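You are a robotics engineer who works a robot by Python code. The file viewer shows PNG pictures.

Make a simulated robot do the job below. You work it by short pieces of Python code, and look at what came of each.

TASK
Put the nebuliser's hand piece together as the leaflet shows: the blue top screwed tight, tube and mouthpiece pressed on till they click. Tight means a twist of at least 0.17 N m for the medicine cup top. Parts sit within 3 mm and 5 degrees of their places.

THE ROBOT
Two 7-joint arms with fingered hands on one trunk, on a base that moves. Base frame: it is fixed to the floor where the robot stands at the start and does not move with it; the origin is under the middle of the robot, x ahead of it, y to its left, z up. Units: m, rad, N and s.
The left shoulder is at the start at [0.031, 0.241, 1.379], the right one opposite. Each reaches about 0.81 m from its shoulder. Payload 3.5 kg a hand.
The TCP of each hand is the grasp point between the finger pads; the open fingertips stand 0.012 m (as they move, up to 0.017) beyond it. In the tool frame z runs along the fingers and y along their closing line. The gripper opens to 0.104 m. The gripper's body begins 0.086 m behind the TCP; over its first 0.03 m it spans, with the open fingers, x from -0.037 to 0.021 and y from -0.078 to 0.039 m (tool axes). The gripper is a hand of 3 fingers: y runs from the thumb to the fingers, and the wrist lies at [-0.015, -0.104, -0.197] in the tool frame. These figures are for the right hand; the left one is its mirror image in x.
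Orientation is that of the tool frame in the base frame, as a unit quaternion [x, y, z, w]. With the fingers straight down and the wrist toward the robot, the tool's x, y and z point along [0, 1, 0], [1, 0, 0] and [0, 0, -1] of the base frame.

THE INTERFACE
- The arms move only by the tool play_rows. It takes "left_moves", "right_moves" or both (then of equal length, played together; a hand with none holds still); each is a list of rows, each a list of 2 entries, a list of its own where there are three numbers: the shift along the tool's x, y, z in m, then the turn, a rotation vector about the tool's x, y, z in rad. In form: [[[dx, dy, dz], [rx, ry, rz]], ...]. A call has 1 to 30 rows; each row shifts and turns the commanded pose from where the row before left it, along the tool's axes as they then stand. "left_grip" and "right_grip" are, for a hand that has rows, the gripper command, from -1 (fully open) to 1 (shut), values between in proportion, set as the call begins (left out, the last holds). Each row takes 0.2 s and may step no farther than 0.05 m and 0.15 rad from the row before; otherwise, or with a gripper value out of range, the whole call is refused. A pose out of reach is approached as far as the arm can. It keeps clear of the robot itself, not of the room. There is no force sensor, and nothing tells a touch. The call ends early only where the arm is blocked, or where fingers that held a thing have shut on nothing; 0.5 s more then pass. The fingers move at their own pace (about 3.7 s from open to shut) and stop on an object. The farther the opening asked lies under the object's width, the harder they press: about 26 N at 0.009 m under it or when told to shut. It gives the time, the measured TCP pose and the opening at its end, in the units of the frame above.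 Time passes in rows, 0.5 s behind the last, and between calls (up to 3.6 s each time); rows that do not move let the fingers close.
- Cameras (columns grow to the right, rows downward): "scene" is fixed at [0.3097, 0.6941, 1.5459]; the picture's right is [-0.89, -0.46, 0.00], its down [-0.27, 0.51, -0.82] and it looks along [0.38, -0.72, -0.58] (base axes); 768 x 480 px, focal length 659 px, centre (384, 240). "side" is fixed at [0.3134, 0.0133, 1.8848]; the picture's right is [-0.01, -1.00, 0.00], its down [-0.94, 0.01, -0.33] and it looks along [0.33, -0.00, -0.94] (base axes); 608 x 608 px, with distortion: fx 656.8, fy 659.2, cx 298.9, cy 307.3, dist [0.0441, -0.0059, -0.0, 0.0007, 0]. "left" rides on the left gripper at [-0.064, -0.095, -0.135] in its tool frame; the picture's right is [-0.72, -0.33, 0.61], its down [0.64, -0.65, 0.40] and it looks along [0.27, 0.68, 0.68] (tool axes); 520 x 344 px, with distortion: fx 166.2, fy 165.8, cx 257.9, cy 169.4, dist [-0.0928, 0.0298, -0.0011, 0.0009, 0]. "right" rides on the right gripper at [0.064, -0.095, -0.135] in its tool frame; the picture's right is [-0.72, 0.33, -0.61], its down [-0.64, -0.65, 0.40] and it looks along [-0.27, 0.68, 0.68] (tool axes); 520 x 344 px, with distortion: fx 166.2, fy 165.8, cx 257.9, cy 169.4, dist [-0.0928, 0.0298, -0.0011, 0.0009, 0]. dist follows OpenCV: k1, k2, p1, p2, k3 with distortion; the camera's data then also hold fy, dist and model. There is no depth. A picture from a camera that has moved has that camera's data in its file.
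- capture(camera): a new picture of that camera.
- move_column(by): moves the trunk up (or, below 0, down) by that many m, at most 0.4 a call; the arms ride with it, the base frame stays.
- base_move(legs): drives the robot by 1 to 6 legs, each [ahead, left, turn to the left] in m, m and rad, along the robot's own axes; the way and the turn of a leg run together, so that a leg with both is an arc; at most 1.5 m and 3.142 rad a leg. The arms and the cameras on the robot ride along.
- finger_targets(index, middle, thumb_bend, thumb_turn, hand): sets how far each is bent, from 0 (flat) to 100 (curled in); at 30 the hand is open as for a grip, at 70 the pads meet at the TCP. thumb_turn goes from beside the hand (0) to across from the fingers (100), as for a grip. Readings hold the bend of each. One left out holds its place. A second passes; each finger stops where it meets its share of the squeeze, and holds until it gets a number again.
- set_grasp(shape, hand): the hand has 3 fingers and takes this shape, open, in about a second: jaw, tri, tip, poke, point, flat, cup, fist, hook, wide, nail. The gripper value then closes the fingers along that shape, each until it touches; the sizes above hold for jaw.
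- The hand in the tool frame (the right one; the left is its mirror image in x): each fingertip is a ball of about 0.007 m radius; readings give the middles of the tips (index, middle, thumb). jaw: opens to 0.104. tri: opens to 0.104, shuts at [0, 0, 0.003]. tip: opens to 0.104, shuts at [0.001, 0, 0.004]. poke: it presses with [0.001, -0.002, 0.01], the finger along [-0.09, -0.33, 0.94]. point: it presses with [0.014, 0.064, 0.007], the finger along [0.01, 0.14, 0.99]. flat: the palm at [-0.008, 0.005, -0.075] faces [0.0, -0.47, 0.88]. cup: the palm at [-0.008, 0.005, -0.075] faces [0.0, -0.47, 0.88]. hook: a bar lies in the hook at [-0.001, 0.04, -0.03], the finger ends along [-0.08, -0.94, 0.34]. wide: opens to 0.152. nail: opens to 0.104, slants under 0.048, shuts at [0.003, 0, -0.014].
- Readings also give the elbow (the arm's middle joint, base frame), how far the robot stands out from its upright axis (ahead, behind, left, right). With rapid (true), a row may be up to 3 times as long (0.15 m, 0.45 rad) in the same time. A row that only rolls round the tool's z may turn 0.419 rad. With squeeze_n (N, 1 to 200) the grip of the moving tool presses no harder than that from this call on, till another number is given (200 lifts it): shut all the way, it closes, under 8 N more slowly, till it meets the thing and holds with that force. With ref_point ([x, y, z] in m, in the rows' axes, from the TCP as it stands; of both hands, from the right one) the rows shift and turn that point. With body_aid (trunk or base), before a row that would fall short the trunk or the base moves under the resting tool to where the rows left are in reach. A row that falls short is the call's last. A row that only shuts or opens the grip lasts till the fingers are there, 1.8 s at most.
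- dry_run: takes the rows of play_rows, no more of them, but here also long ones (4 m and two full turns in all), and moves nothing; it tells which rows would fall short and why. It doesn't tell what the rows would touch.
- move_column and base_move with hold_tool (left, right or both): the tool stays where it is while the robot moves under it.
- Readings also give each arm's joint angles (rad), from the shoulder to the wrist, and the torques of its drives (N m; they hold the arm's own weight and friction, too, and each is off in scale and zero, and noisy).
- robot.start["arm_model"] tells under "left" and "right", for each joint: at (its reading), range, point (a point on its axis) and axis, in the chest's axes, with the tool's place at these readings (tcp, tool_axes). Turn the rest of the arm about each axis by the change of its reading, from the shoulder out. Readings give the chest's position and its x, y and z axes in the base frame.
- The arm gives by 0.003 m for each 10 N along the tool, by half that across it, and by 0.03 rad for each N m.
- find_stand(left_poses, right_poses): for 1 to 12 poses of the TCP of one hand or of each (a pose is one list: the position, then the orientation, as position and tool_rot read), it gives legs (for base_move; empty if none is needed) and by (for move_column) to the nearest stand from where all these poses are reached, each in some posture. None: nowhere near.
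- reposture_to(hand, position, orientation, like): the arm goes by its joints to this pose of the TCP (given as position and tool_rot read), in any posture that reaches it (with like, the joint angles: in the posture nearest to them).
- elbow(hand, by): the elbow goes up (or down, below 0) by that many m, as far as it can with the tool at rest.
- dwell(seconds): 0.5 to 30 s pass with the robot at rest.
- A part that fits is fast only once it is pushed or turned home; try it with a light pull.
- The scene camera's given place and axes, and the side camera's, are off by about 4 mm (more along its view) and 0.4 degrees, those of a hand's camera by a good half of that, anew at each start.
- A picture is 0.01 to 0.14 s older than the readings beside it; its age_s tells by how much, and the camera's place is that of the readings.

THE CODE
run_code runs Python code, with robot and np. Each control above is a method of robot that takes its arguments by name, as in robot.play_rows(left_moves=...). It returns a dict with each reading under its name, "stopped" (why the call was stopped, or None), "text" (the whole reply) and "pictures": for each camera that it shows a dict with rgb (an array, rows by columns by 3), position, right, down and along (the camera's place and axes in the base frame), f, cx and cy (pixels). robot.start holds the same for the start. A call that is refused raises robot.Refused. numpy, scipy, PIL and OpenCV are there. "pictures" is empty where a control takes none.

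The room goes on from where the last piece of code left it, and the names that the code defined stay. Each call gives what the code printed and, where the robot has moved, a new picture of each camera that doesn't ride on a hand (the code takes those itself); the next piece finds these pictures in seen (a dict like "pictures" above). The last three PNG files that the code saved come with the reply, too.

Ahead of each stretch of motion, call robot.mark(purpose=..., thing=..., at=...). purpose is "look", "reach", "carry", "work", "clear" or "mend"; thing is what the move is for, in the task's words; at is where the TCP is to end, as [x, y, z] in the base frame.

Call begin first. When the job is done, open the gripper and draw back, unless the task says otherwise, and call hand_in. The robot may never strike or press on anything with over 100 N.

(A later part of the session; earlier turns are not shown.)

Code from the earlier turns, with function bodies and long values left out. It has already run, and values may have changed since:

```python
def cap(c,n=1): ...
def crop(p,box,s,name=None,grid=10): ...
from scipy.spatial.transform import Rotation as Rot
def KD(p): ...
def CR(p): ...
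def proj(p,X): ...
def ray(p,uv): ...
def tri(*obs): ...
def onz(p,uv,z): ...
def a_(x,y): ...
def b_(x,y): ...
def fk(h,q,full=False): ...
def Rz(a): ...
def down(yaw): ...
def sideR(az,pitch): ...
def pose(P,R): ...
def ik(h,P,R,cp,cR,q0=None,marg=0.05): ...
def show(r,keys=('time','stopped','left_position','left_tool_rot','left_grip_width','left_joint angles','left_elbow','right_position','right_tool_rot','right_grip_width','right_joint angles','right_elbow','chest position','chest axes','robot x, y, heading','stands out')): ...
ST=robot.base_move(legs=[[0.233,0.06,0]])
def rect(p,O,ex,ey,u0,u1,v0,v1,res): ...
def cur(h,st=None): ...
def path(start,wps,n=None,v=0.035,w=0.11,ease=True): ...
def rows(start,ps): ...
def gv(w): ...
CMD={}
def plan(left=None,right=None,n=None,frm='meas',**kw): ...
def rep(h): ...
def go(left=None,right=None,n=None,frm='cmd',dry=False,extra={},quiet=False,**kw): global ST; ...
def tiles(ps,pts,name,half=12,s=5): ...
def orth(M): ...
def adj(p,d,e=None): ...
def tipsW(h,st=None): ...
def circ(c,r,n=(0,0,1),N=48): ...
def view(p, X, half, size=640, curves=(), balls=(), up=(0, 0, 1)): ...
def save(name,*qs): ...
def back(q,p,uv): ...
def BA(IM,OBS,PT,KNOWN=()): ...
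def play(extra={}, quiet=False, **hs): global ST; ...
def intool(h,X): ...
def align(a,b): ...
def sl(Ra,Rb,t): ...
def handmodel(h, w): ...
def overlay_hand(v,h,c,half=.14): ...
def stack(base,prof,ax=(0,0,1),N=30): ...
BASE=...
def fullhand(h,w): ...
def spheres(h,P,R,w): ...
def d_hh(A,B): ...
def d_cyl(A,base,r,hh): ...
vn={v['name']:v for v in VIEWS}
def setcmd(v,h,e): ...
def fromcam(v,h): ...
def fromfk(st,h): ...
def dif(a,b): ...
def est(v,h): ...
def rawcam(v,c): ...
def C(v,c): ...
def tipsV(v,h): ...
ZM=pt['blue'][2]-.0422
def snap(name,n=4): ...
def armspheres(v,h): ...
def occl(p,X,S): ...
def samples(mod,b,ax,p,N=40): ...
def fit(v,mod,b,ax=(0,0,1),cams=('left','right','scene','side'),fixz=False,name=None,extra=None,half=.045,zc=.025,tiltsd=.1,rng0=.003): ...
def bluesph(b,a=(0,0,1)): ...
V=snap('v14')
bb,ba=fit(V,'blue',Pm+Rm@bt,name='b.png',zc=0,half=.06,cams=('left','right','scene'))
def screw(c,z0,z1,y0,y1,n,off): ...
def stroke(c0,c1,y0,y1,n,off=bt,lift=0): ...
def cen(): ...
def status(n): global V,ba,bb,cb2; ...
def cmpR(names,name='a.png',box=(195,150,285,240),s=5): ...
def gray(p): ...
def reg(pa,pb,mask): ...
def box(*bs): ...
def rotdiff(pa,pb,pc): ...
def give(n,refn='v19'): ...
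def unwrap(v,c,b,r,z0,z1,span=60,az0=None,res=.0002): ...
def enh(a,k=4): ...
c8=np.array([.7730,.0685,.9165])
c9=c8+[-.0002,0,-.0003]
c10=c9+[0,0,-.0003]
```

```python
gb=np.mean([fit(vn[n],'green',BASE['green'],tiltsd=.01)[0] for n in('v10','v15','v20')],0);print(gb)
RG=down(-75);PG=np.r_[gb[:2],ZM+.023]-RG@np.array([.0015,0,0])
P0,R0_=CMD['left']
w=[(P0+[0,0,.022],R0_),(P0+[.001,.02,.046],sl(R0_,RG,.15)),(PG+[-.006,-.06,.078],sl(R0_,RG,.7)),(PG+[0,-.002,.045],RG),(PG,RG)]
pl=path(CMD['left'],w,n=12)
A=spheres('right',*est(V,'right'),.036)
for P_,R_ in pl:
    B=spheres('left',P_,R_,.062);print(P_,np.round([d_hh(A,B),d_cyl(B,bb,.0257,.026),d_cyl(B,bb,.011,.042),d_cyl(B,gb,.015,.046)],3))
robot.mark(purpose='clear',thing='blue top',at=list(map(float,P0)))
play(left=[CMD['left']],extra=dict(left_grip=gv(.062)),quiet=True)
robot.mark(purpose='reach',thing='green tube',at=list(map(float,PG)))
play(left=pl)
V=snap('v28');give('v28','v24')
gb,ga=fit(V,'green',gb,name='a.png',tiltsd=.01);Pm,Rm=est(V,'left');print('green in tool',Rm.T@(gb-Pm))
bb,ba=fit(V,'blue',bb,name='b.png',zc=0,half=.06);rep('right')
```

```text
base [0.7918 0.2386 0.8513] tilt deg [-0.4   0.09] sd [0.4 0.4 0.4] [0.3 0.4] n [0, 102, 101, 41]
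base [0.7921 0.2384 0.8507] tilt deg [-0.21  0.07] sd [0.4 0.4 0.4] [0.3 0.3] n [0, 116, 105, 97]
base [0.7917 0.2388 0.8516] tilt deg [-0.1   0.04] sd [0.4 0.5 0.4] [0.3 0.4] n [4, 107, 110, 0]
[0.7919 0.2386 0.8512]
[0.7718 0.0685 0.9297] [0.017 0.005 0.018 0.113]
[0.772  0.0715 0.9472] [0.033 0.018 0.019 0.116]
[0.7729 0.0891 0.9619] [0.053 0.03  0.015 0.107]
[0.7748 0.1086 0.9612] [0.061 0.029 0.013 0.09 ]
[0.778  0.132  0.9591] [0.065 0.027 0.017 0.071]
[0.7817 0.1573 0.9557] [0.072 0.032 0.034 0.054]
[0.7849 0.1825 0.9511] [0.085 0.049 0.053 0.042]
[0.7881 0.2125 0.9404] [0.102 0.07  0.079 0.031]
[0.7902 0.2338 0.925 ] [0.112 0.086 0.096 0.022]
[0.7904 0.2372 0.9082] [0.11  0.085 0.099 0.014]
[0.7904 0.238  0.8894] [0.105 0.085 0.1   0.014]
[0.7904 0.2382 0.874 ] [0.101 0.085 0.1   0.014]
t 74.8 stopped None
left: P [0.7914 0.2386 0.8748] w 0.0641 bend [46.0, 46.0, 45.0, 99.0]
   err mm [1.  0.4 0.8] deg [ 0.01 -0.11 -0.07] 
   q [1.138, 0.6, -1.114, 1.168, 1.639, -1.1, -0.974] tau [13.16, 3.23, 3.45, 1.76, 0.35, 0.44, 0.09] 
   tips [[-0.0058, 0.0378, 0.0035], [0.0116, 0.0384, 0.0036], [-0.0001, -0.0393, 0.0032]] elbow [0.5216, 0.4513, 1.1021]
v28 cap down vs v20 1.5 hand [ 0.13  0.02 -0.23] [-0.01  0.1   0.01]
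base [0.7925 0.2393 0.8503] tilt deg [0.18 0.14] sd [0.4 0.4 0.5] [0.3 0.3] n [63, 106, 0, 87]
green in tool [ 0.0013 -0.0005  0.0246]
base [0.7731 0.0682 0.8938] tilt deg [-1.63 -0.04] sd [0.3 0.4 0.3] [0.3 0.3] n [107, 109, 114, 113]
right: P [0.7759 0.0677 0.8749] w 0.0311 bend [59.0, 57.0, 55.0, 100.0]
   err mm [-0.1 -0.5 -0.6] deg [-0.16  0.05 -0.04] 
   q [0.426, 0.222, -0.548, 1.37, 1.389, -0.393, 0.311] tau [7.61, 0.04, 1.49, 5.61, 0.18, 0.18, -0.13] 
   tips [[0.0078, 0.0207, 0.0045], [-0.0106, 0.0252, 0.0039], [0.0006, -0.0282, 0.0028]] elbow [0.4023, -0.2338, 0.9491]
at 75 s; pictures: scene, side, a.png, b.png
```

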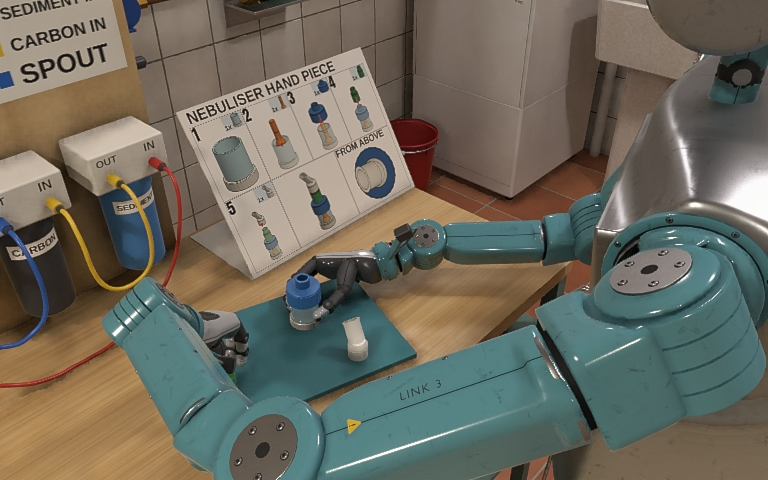

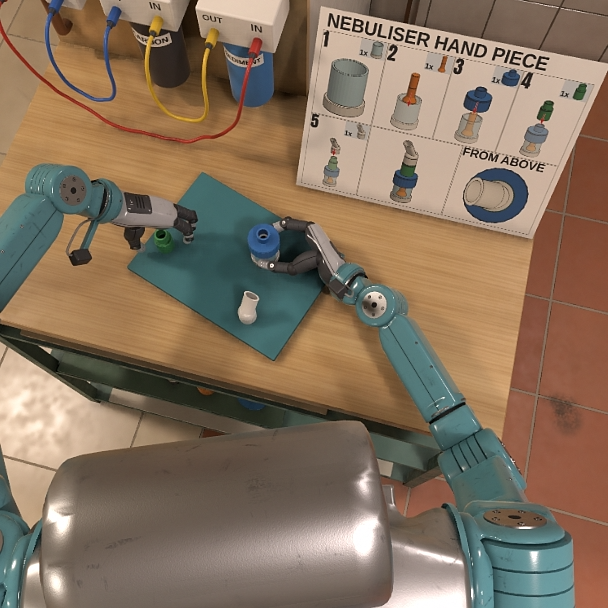

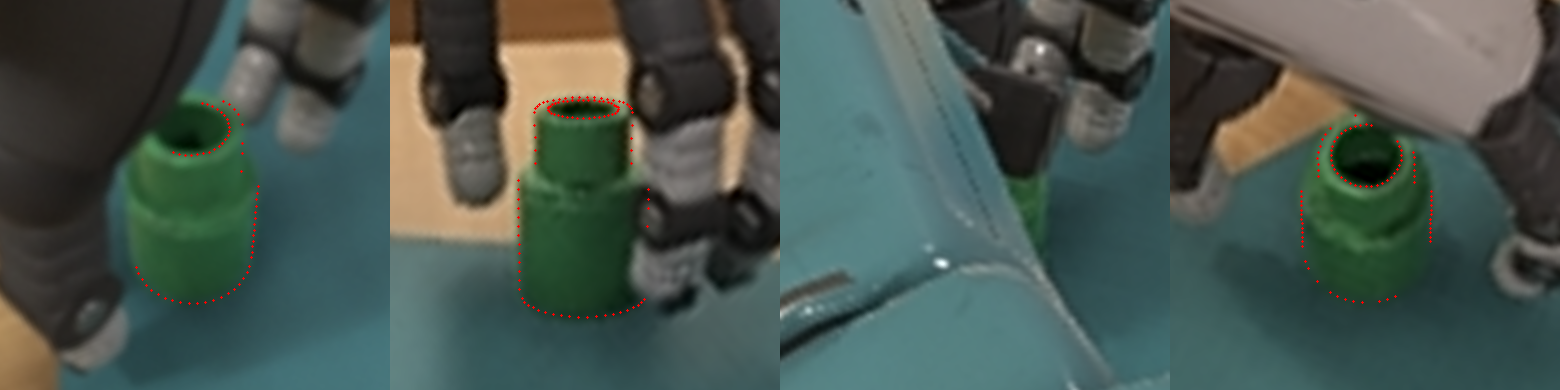

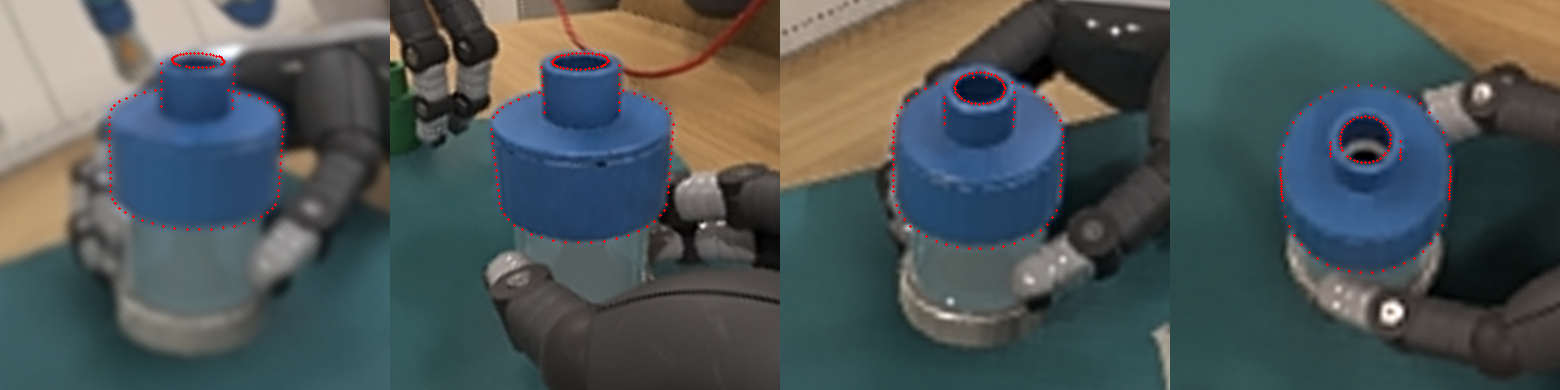

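```python
play(left=[CMD['left']],extra=dict(left_grip=1,squeeze_n=22))
V=snap('v29')
gb,ga=fit(V,'green',gb);Pm,Rm=est(V,'left');gt=Rm.T@(gb-Pm);gat=Rm.T@ga;print('green in tool',gt,gat)
assert .012<ST['left_grip_width']<.031
neck=bb+ba*.0422
RG2=align(RG@gat,(ba+[0,0,1]))@RG
PG2=neck+[0,0,.005]-RG2@gt
w=[(PG+[0,0,.025],RG),(PG+[-.004,-.04,.08],sl(RG,RG2,.4)),(PG2+[.003,.035,.008],RG2),(PG2,RG2)]
robot.mark(purpose='carry',thing='green tube',at=list(map(float,PG2)))
go(left=w,n=11)
V=snap('v30')
def cylsph(b,a,r,z0,z1): return np.array([[*(b+np.array(a)*z+[(r-.005)*np.cos(t),(r-.005)*np.sin(t),0]),.0055] for z in np.arange(z0+.003,z1,.005) for t in np.linspace(0,6.28,14)])
def gstat():
    global gb,ga,bb,ba
    Pm,Rm=est(V,'left');print('by hand',Pm+Rm@gt)
    gb,ga=fit(V,'green',Pm+Rm@gt,name='a.png',zc=0,half=.06)
    bb,ba=fit(V,'blue',bb,extra=cylsph(gb,ga,.015,0,.03),name='b.png',zc=.03,half=.06)
    print('green in tool',Rm.T@(gb-Pm),'green base - neck top, mm',((gb-bb-ba*.0422)*1000).round(1))
gstat()
```

```text
t 77.1 stopped None
left: P [0.7899 0.2393 0.875 ] w 0.0192 bend [66.0, 63.0, 60.0, 100.0]
   err mm [-0.5  1.1  1. ] deg [ 0.01 -0.11 -0.07] 
   q [1.136, 0.602, -1.115, 1.173, 1.637, -1.098, -0.97] tau [13.55, 2.51, 3.78, 1.63, 0.41, 0.28, 0.06] 
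   tips [[-0.0066, 0.0137, 0.0043], [0.0106, 0.0168, 0.0038], [0.0004, -0.0202, 0.0031]] elbow [0.5197, 0.451, 1.1041]
base [0.7935 0.2398 0.8512] tilt deg [ 0.27 -0.45] sd [0.4 0.6 0.5] [0.4 0.6] n [40, 73, 0, 50]
green in tool [0.0034 0.     0.0234] [ 0.004   0.0085 -1.    ]
t 79.8 stopped None
left: P [0.7678 0.0669 0.9658] w 0.0193 bend [66.0, 63.0, 60.0, 100.0]
   err mm [-0.3 -0.5  1.5] deg [-0.07  0.29  0.18] 
   q [1.321, 0.36, -1.22, 1.374, 1.44, -1.094, -0.428] tau [13.84, 0.34, 4.49, 1.73, 0.23, 0.71, 0.02] 
   tips [[-0.006, 0.0132, 0.0033], [0.0124, 0.0166, 0.0039], [0.0004, -0.0202, 0.0031]] elbow [0.5659, 0.3822, 1.136]
by hand [0.7718 0.068  0.9424]
base [0.7723 0.0696 0.9439] tilt deg [-1.45 -0.84] sd [0.4 0.4 0.4] [0.4 0.5] n [42, 103, 24, 56]
base [0.7737 0.0693 0.8952] tilt deg [ 0.84 -1.6 ] sd [0.4 0.3 0.5] [0.6 0.5] n [49, 96, 22, 45]
green in tool [ 0.0044 -0.0014  0.0219] green base - neck top, mm [-2.1  1.4  6.6]
at 80 s; pictures: scene, side, a.png, b.png
```

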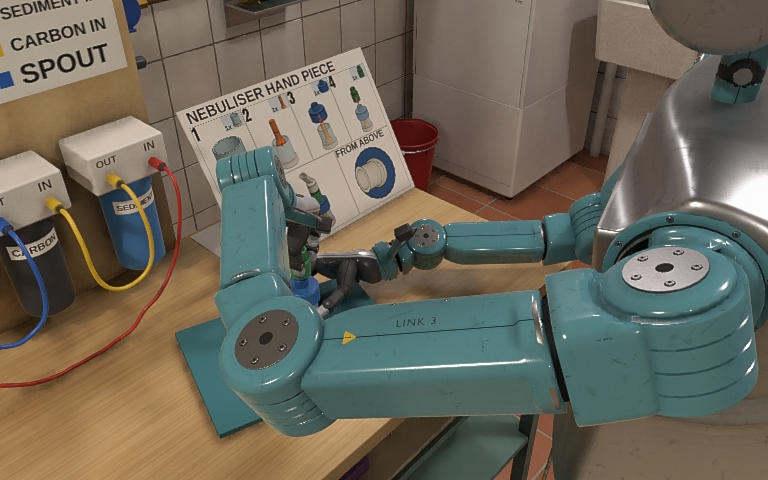

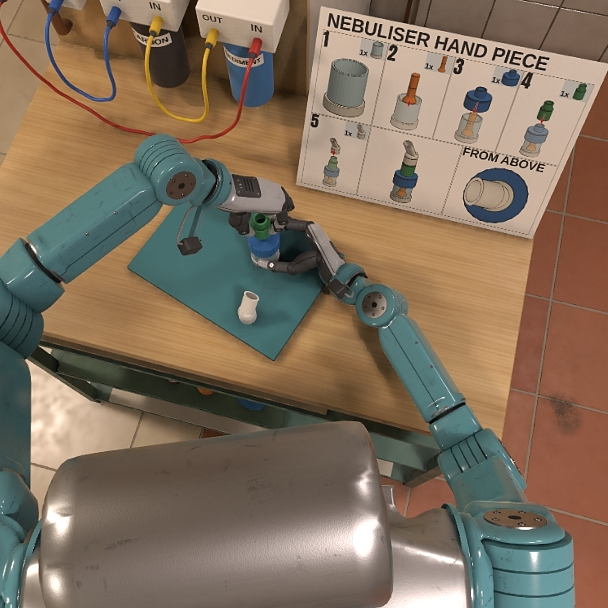

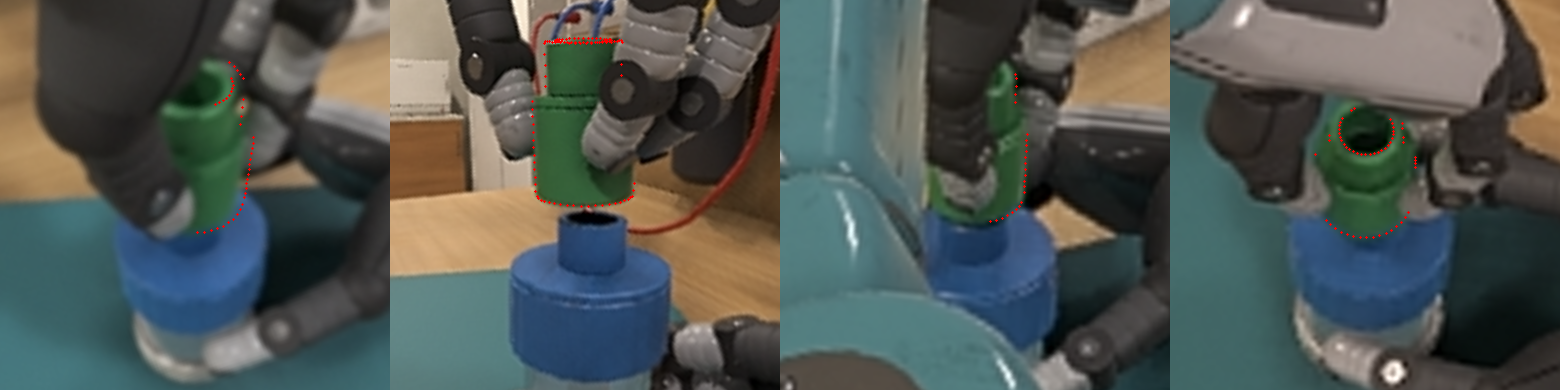

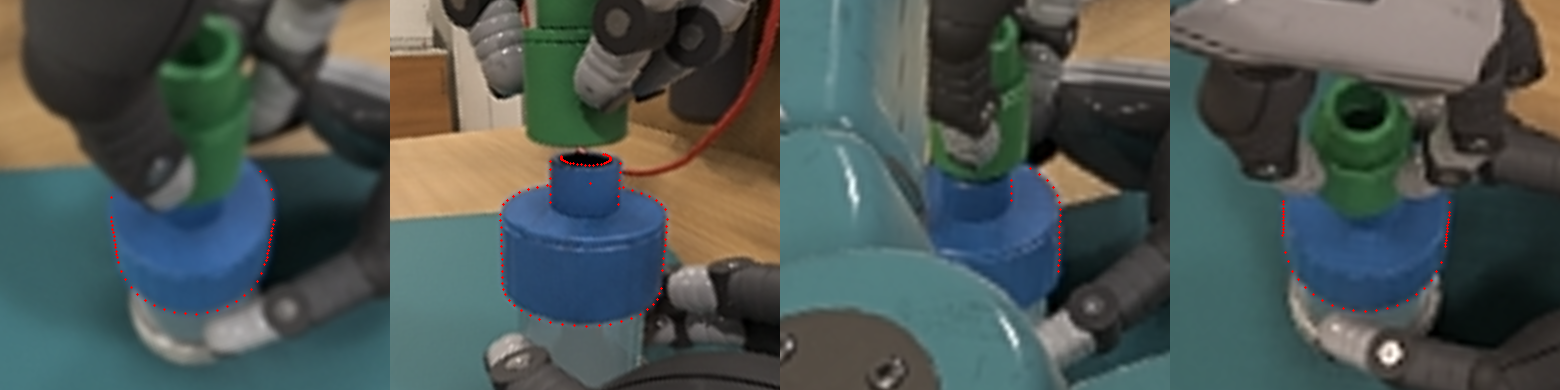

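```python
cmpR(['v28','v29','v30'],box=(195,140,290,240))
for n in ('v28','v29','v30'):
    s=vn[n]['st'];print(n,s['right_position'],s['right_grip_width'],s['right_bend'],s['right_fingertips']);give(n,'v28')
fit(vn['v29'],'blue',bb)
V=snap('v30b',6)
bb,ba=fit(V,'blue',bb,extra=cylsph(gb,ga,.015,0,.03))
line=[np.array([[.7735,.0685,z] for z in np.arange(.85,1,.004)])]
save('b.png',*[view(C(V,c),[.7735,.0685,.92],.065,size=520,curves=line) for c in ('left','right','side')])
```

```text
v28 [0.7759, 0.0677, 0.8749] 0.0311 [59.0, 57.0, 55.0, 100.0] [[0.0078, 0.0207, 0.0045], [-0.0106, 0.0252, 0.0039], [0.0006, -0.0282, 0.0028]]
v28 cap down vs v20 1.5 hand [0. 0. 0.] [0. 0. 0.]
v29 [0.776, 0.0677, 0.8748] 0.0311 [59.0, 57.0, 55.0, 100.0] [[0.0078, 0.0207, 0.0045], [-0.0106, 0.0252, 0.0039], [0.0006, -0.0282, 0.0028]]
v29 cap down vs v20 1.11 hand [ 0.05 -0.03 -0.08] [-0.   -0.01  0.  ]
v30 [0.7765, 0.0682, 0.8765] 0.0315 [59.0, 58.0, 55.0, 100.0] [[0.0048, 0.0209, 0.0042], [-0.0107, 0.0229, 0.0028], [0.0013, -0.0278, 0.003]]
v30 cap down vs v20 -0.12 hand [-0.05  0.29  1.02] [ 0.05 -0.16  0.01]
base [0.7732 0.0682 0.8937] tilt deg [-1.36 -0.13] sd [0.3 0.4 0.3] [0.3 0.4] n [107, 109, 114, 114]
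base [0.7735 0.0691 0.8954] tilt deg [ 1.51 -0.78] sd [0.4 0.3 0.5] [0.6 0.5] n [49, 91, 22, 46]
at 80 s; pictures: a.png, b.png
```

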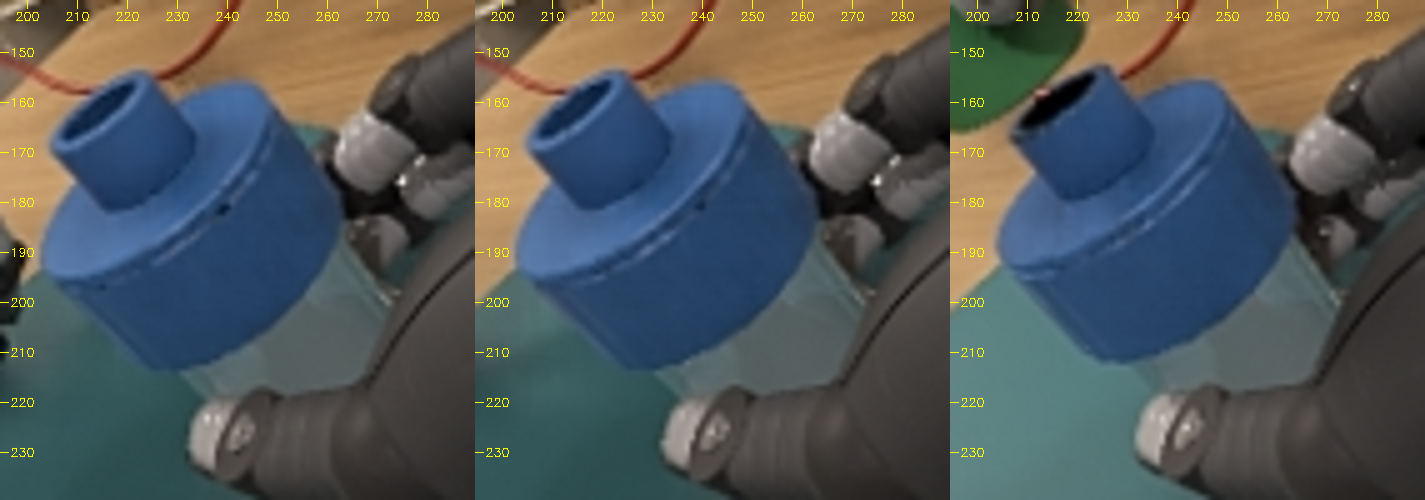

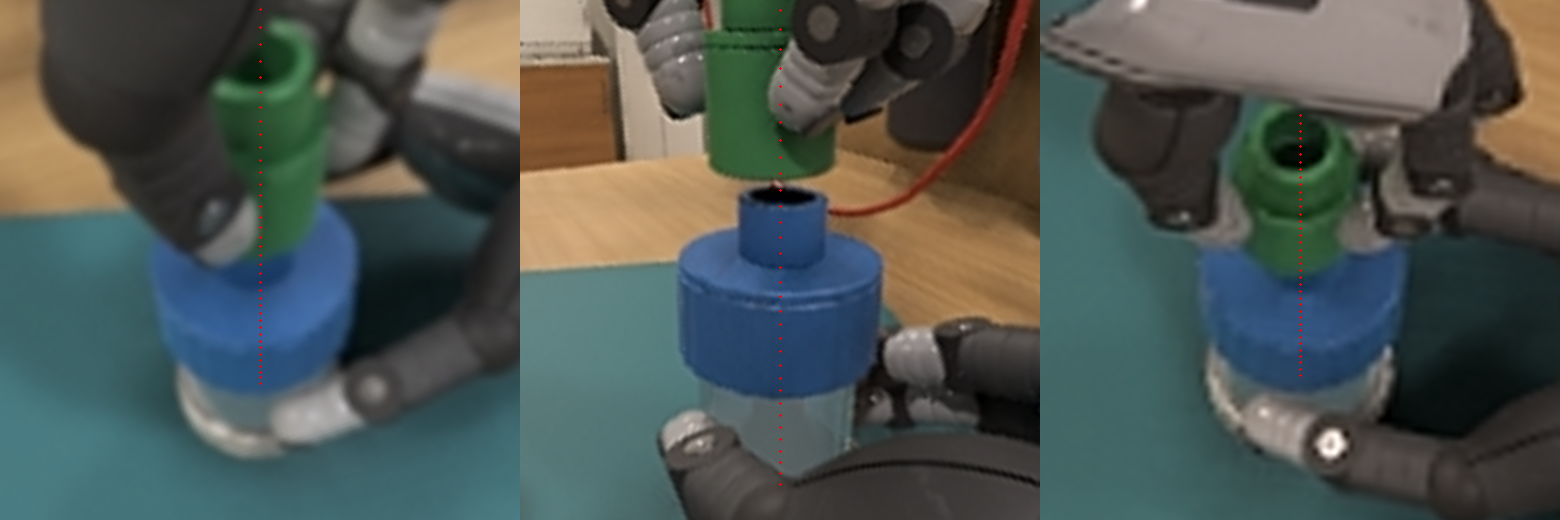

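```python
def adjust(h,pivot,shift,tilt=(0,0)):
    P,R=CMD[h];dR=Rot.from_rotvec(np.radians([-tilt[1],tilt[0],0])).as_matrix();return pivot+dR@(P-pivot)+np.array(shift),dR@R
Pa,Ra=adjust('left',gb,[.0021,-.0012,0],(1.2,.3))
robot.mark(purpose='work',thing='green tube',at=list(map(float,Pa-[0,0,.013])))
play(left=[(Pa+[0,0,d],Ra) for d in(-.001,-.004,-.007,-.010,-.013)])
gt=np.array([.0040,-.0008,.0225])
V=snap('v31');gstat();rep('right')
save('c.png',*[view(C(V,c),[.7735,.0685,.92],.065,size=520,curves=line) for c in ('left','right','side')])
```

```text
t 81.1 stopped None
left: P [0.7705 0.0668 0.954 ] w 0.0193 bend [66.0, 63.0, 60.0, 100.0]
   err mm [-0.2  0.4  2.6] deg [-0.31 -0.29  0.06] 
   q [1.3, 0.34, -1.216, 1.325, 1.452, -1.082, -0.464] tau [14.25, -0.3, 4.2, 1.37, 0.15, 0.76, 0.01] 
   tips [[-0.006, 0.0132, 0.0033], [0.0124, 0.0166, 0.0039], [0.0004, -0.0202, 0.0031]] elbow [0.5661, 0.3733, 1.1269]
by hand [0.7746 0.0675 0.9311]
base [0.7751 0.0676 0.9306] tilt deg [-0.07  0.12] sd [0.4 0.4 0.4] [0.4 0.5] n [40, 102, 25, 63]
base [0.7734 0.0688 0.8953] tilt deg [ 2.27 -0.36] sd [0.4 0.3 0.5] [0.7 0.7] n [47, 55, 17, 44]
green in tool [ 0.0045 -0.0008  0.023 ] green base - neck top, mm [ 0.  -1.  -6.9]
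right: P [0.7765 0.0681 0.8765] w 0.0315 bend [59.0, 58.0, 55.0, 100.0]
   err mm [ 0.5 -0.1  1. ] deg [-0.01 -0.12  0.04] 
   q [0.426, 0.22, -0.548, 1.368, 1.396, -0.393, 0.3] tau [6.4, 1.03, 1.03, 4.3, -0.14, -0.19, -0.11] 
   tips [[0.0048, 0.0209, 0.0042], [-0.0107, 0.0229, 0.0028], [0.0013, -0.0278, 0.003]] elbow [0.405, -0.2304, 0.9517]
at 81 s; pictures: scene, side, a.png, b.png, c.png
```

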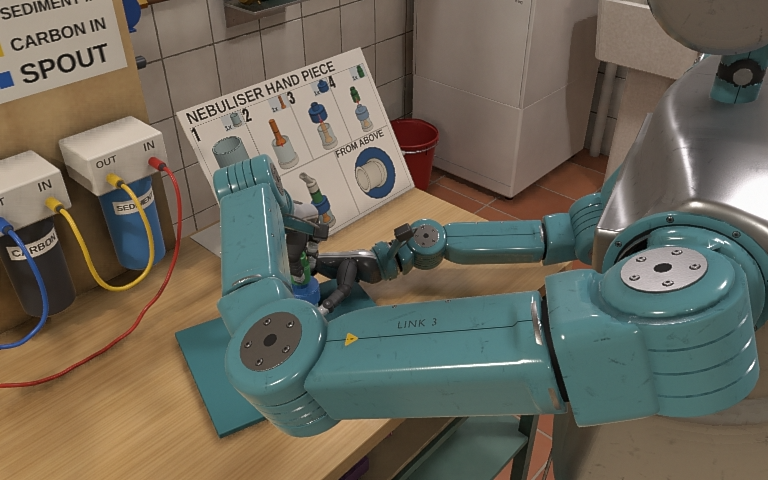

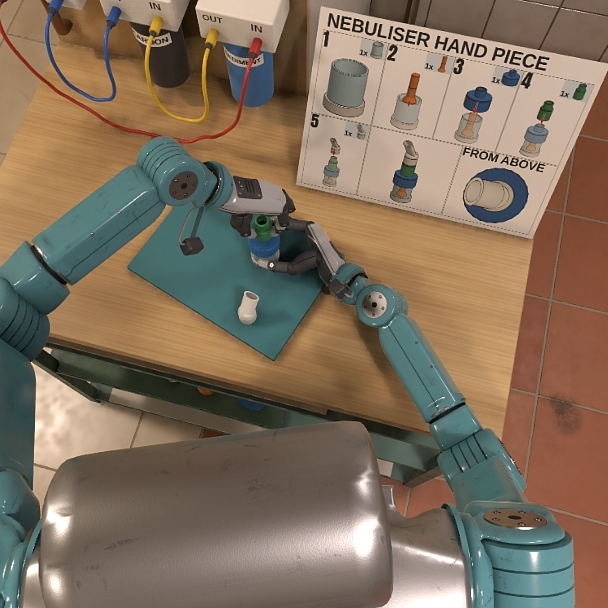

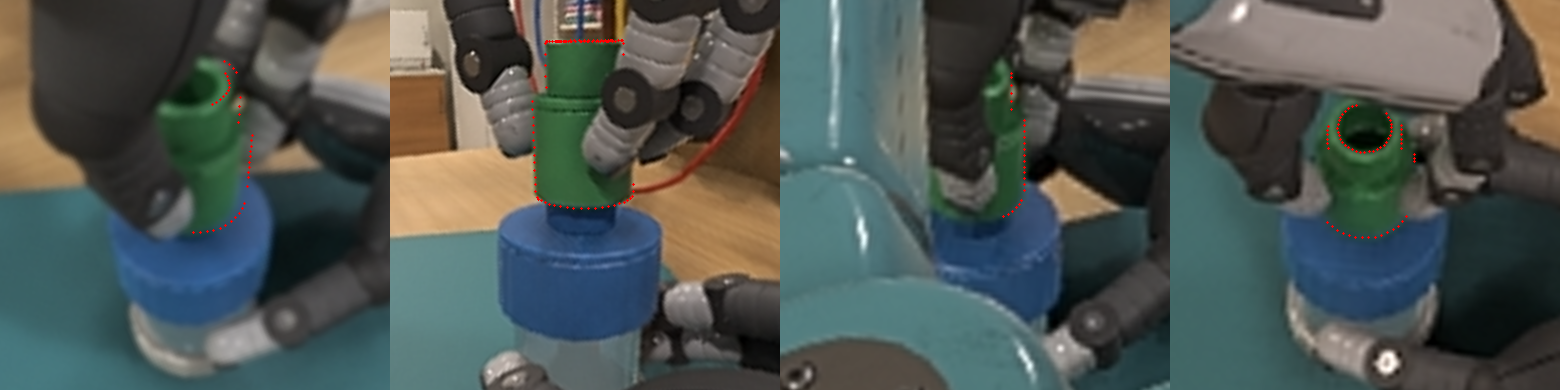

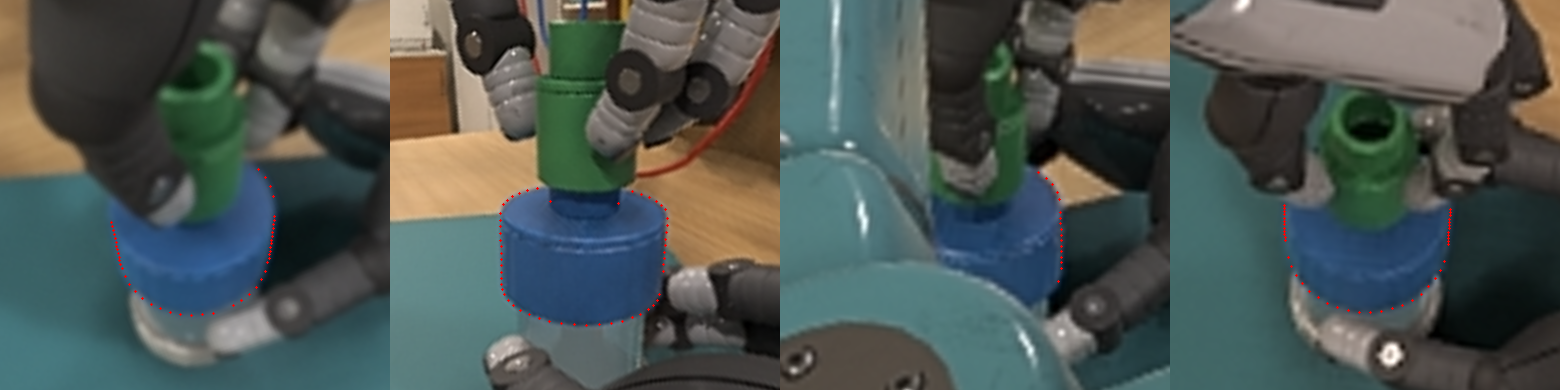

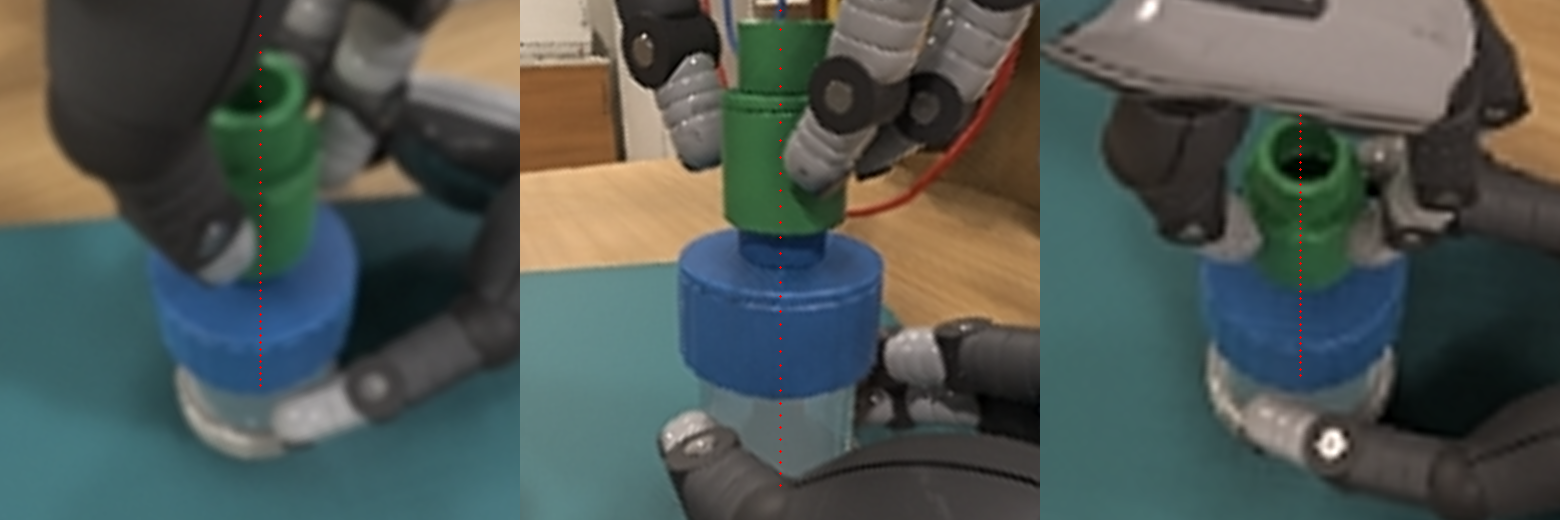

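```python
Pb=CMD['left'][0]+[-.0008,.0007,0]
robot.mark(purpose='work',thing='green tube',at=list(map(float,Pb-[0,0,.016])))
play(left=[(Pb+[0,0,d],Ra) for d in(-.003,-.006,-.009,-.012,-.014,-.016)])
V=snap('v32');gstat();rep('right')
def force(sa,sb,h='left'):
    p,T,pts,axs=fk(h,sb[h+'_joint angles'],True);cR=orth(np.array(sb['chest axes']).T)
    J=np.cross(axs,p-pts)@cR.T;w=1/np.array([.5,.5,.3,.4,.12,.15,.05])
    return np.linalg.lstsq(J*w[:,None],(np.array(sb[h+'_joint torques'])-sa[h+'_joint torques'])*w,rcond=None)[0].round(1)
print('force',force(vn['v31']['st'],ST))
save('c.png',*[view(C(V,c),[.7735,.0685,.92],.065,size=520) for c in ('left','right','side')])
```

```text
t 82.6 stopped None
left: P [0.7701 0.0644 0.9426] w 0.02 bend [67.0, 64.0, 60.0, 100.0]
   err mm [ 0.2 -2.7  7.2] deg [-0.1  -0.14 -0.05] 
   q [1.281, 0.335, -1.222, 1.312, 1.443, -1.07, -0.478] tau [11.02, 0.92, 1.91, 0.45, -0.64, 0.34, -0.03] 
   tips [[-0.0053, 0.0126, 0.003], [0.011, 0.0156, 0.0036], [0.0004, -0.0202, 0.0031]] elbow [0.5602, 0.3702, 1.1234]
by hand [0.7734 0.0662 0.9198]
base [0.7743 0.0685 0.9199] tilt deg [1.01 0.18] sd [0.4 0.4 0.4] [0.4 0.4] n [34, 102, 15, 53]
base [0.7729 0.0685 0.895 ] tilt deg [ 1.34 -0.31] sd [0.4 0.3 0.5] [1.  0.8] n [47, 50, 20, 33]
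green in tool [ 0.0055 -0.0028  0.0224] green base - neck top, mm [  0.4   0.2 -17.4]
right: P [0.7762 0.068  0.8765] w 0.0315 bend [59.0, 58.0, 55.0, 100.0]
   err mm [ 0.2 -0.2  1. ] deg [-0.19 -0.19 -0.13] 
   q [0.426, 0.22, -0.548, 1.367, 1.398, -0.391, 0.298] tau [6.41, 0.4, 1.0, 4.11, 0.02, -0.4, -0.16] 
   tips [[0.0048, 0.0209, 0.0042], [-0.01, 0.0241, 0.0031], [-0.0002, -0.0281, 0.004]] elbow [0.405, -0.2304, 0.9517]
force [ 1.5  0.1 -7.1]
at 83 s; pictures: scene, side, a.png, b.png, c.png
```

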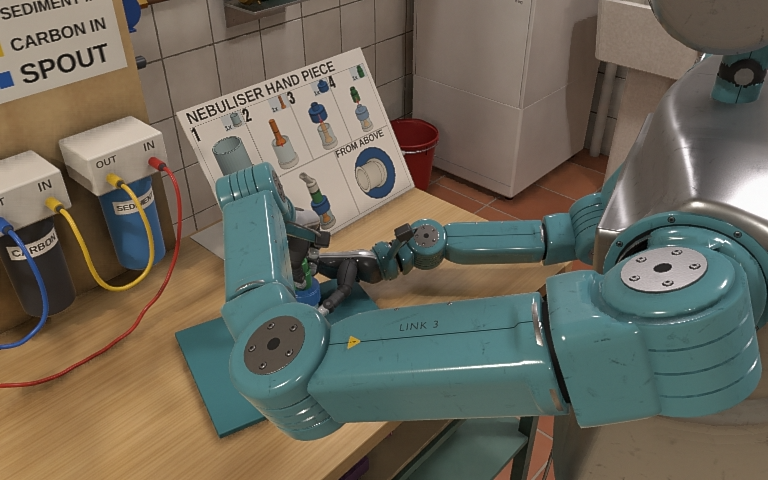

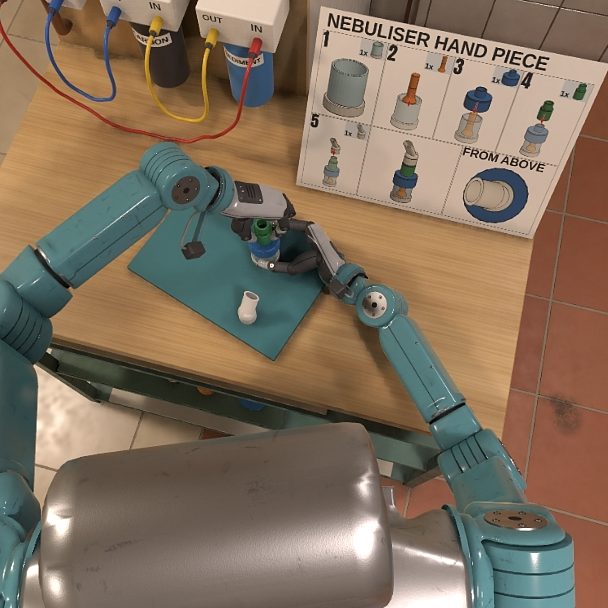

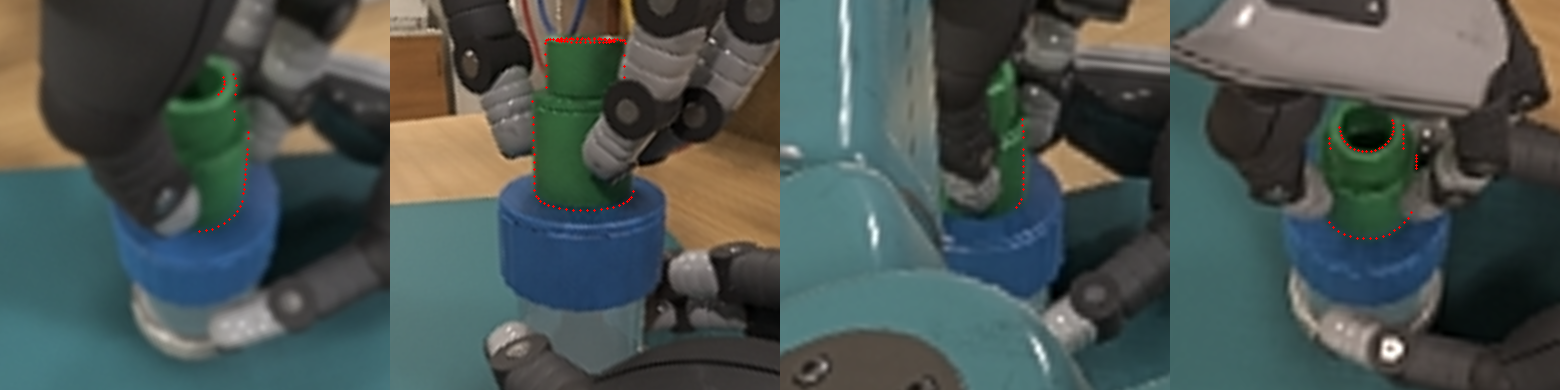

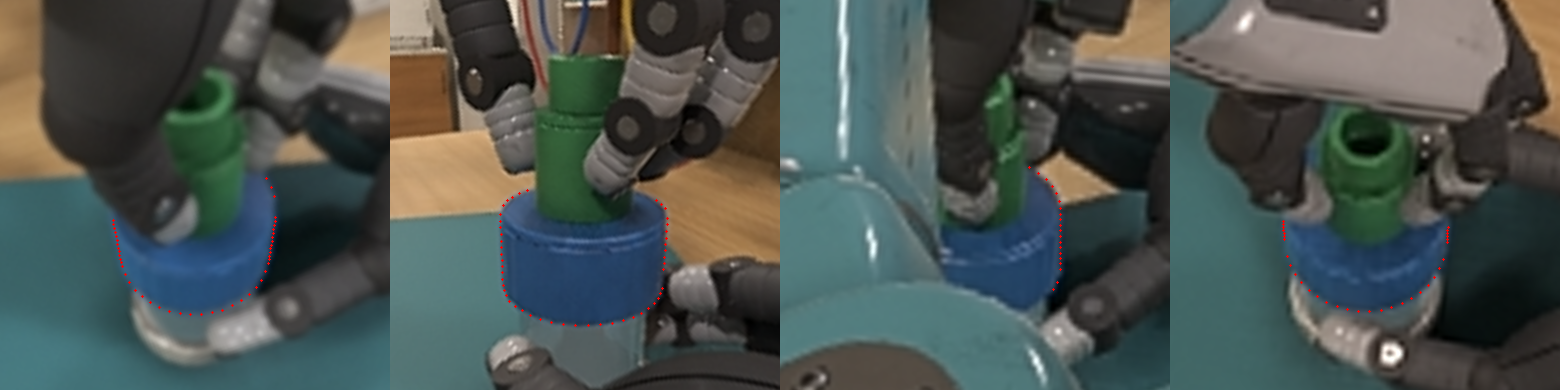

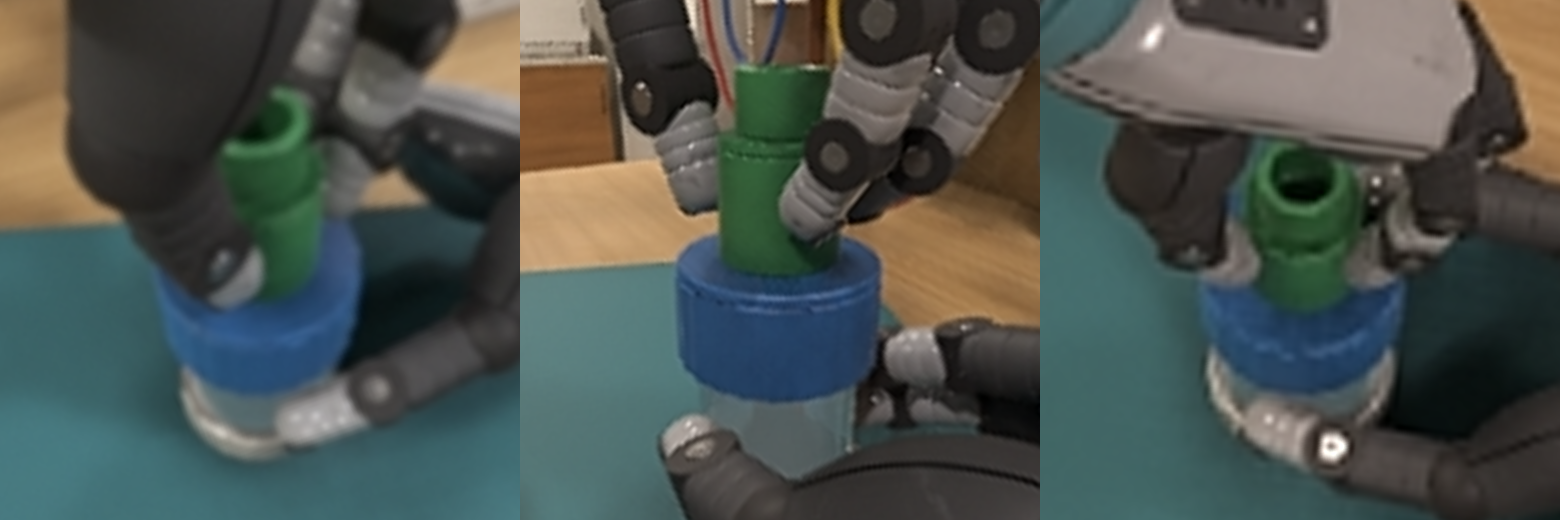

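```python
Pc=CMD['left'][0]
robot.mark(purpose='work',thing='green tube',at=list(map(float,Pc+[0,.003,-.007])))
play(left=[(Pc+np.array([0,.003,-.007])*t,Ra) for t in(.35,.7,1)])
V=snap('v33');gstat();print('force',force(vn['v31']['st'],ST))
Pd=CMD['left'][0];Pe=Pc+[0,-.0025,.0105]
robot.mark(purpose='work',thing='green tube',at=list(map(float,Pe)))
play(left=[(Pd+(Pe-Pd)*t,Ra) for t in(.3,.6,.8,1)])
V=snap('v34');gstat();print('force',force(vn['v31']['st'],ST),force(vn['v31']['st'],ST,'right'));rep('right')
save('c.png',*[view(C(vn[n],'right'),[.7735,.0685,.92],.055,size=520) for n in ('v32','v33','v34')])
```

```text
t 83.6 stopped None
left: P [0.7699 0.0657 0.9416] w 0.0194 bend [67.0, 64.0, 59.0, 100.0]
   err mm [ 0.  -4.4 13.2] deg [-0.54 -0.32 -0.07] 
   q [1.274, 0.339, -1.218, 1.312, 1.445, -1.063, -0.487] tau [7.62, 4.04, -0.14, -1.52, -1.5, -0.47, -0.23] 
   tips [[-0.0053, 0.0126, 0.003], [0.011, 0.0156, 0.0036], [0.0004, -0.0204, 0.0024]] elbow [0.5635, 0.3756, 1.1226]
by hand [0.7736 0.0671 0.9188]
base [0.774  0.0689 0.9197] tilt deg [0.64 0.06] sd [0.4 0.4 0.4] [0.4 0.5] n [39, 103, 19, 59]
base [0.7729 0.0689 0.8948] tilt deg [ 0.6 -0.1] sd [0.4 0.3 0.5] [1.  0.8] n [47, 51, 21, 33]
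green in tool [ 0.0049 -0.0024  0.0216] green base - neck top, mm [  0.7   0.1 -17.3]
force [  2.6   3.4 -13.4]
t 84.9 stopped None
left: P [0.772  0.0652 0.9452] w 0.0183 bend [66.0, 62.0, 60.0, 100.0]
   err mm [ 2.1  0.6 -0.7] deg [0.11 0.   0.06] 
   q [1.288, 0.33, -1.216, 1.309, 1.442, -1.082, -0.475] tau [17.37, -1.54, 5.85, 2.14, 0.62, 1.29, 0.08] 
   tips [[-0.0068, 0.0138, 0.0045], [0.012, 0.0169, 0.0038], [0.0001, -0.0198, 0.0025]] elbow [0.5627, 0.3723, 1.1233]
by hand [0.7752 0.0664 0.9233]
base [0.776  0.0673 0.9211] tilt deg [ 1.99 -0.63] sd [0.4 0.4 0.4] [0.4 0.4] n [39, 103, 18, 62]
base [0.7743 0.068  0.8961] tilt deg [ 2.68 -1.38] sd [0.4 0.4 0.5] [0.8 0.8] n [48, 53, 18, 37]
green in tool [ 0.0051 -0.0015  0.0247] green base - neck top, mm [ -0.2   0.4 -17.1]
force [-0.3 -0.8  5.3] [ 0.2 -0.2 -1.8]
right: P [0.7779 0.0671 0.877 ] w 0.0319 bend [59.0, 58.0, 55.0, 100.0]
   err mm [ 1.9 -1.1  1.5] deg [-0.   -0.02 -0.09] 
   q [0.426, 0.222, -0.548, 1.37, 1.393, -0.393, 0.307] tau [5.89, 1.55, 0.92, 3.33, -0.26, -0.34, -0.23] 
   tips [[0.0048, 0.0209, 0.0042], [-0.0099, 0.0226, 0.0035], [0.0008, -0.0283, 0.0027]] elbow [0.405, -0.2304, 0.9517]
at 85 s; pictures: scene, side, a.png, b.png, c.png
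```

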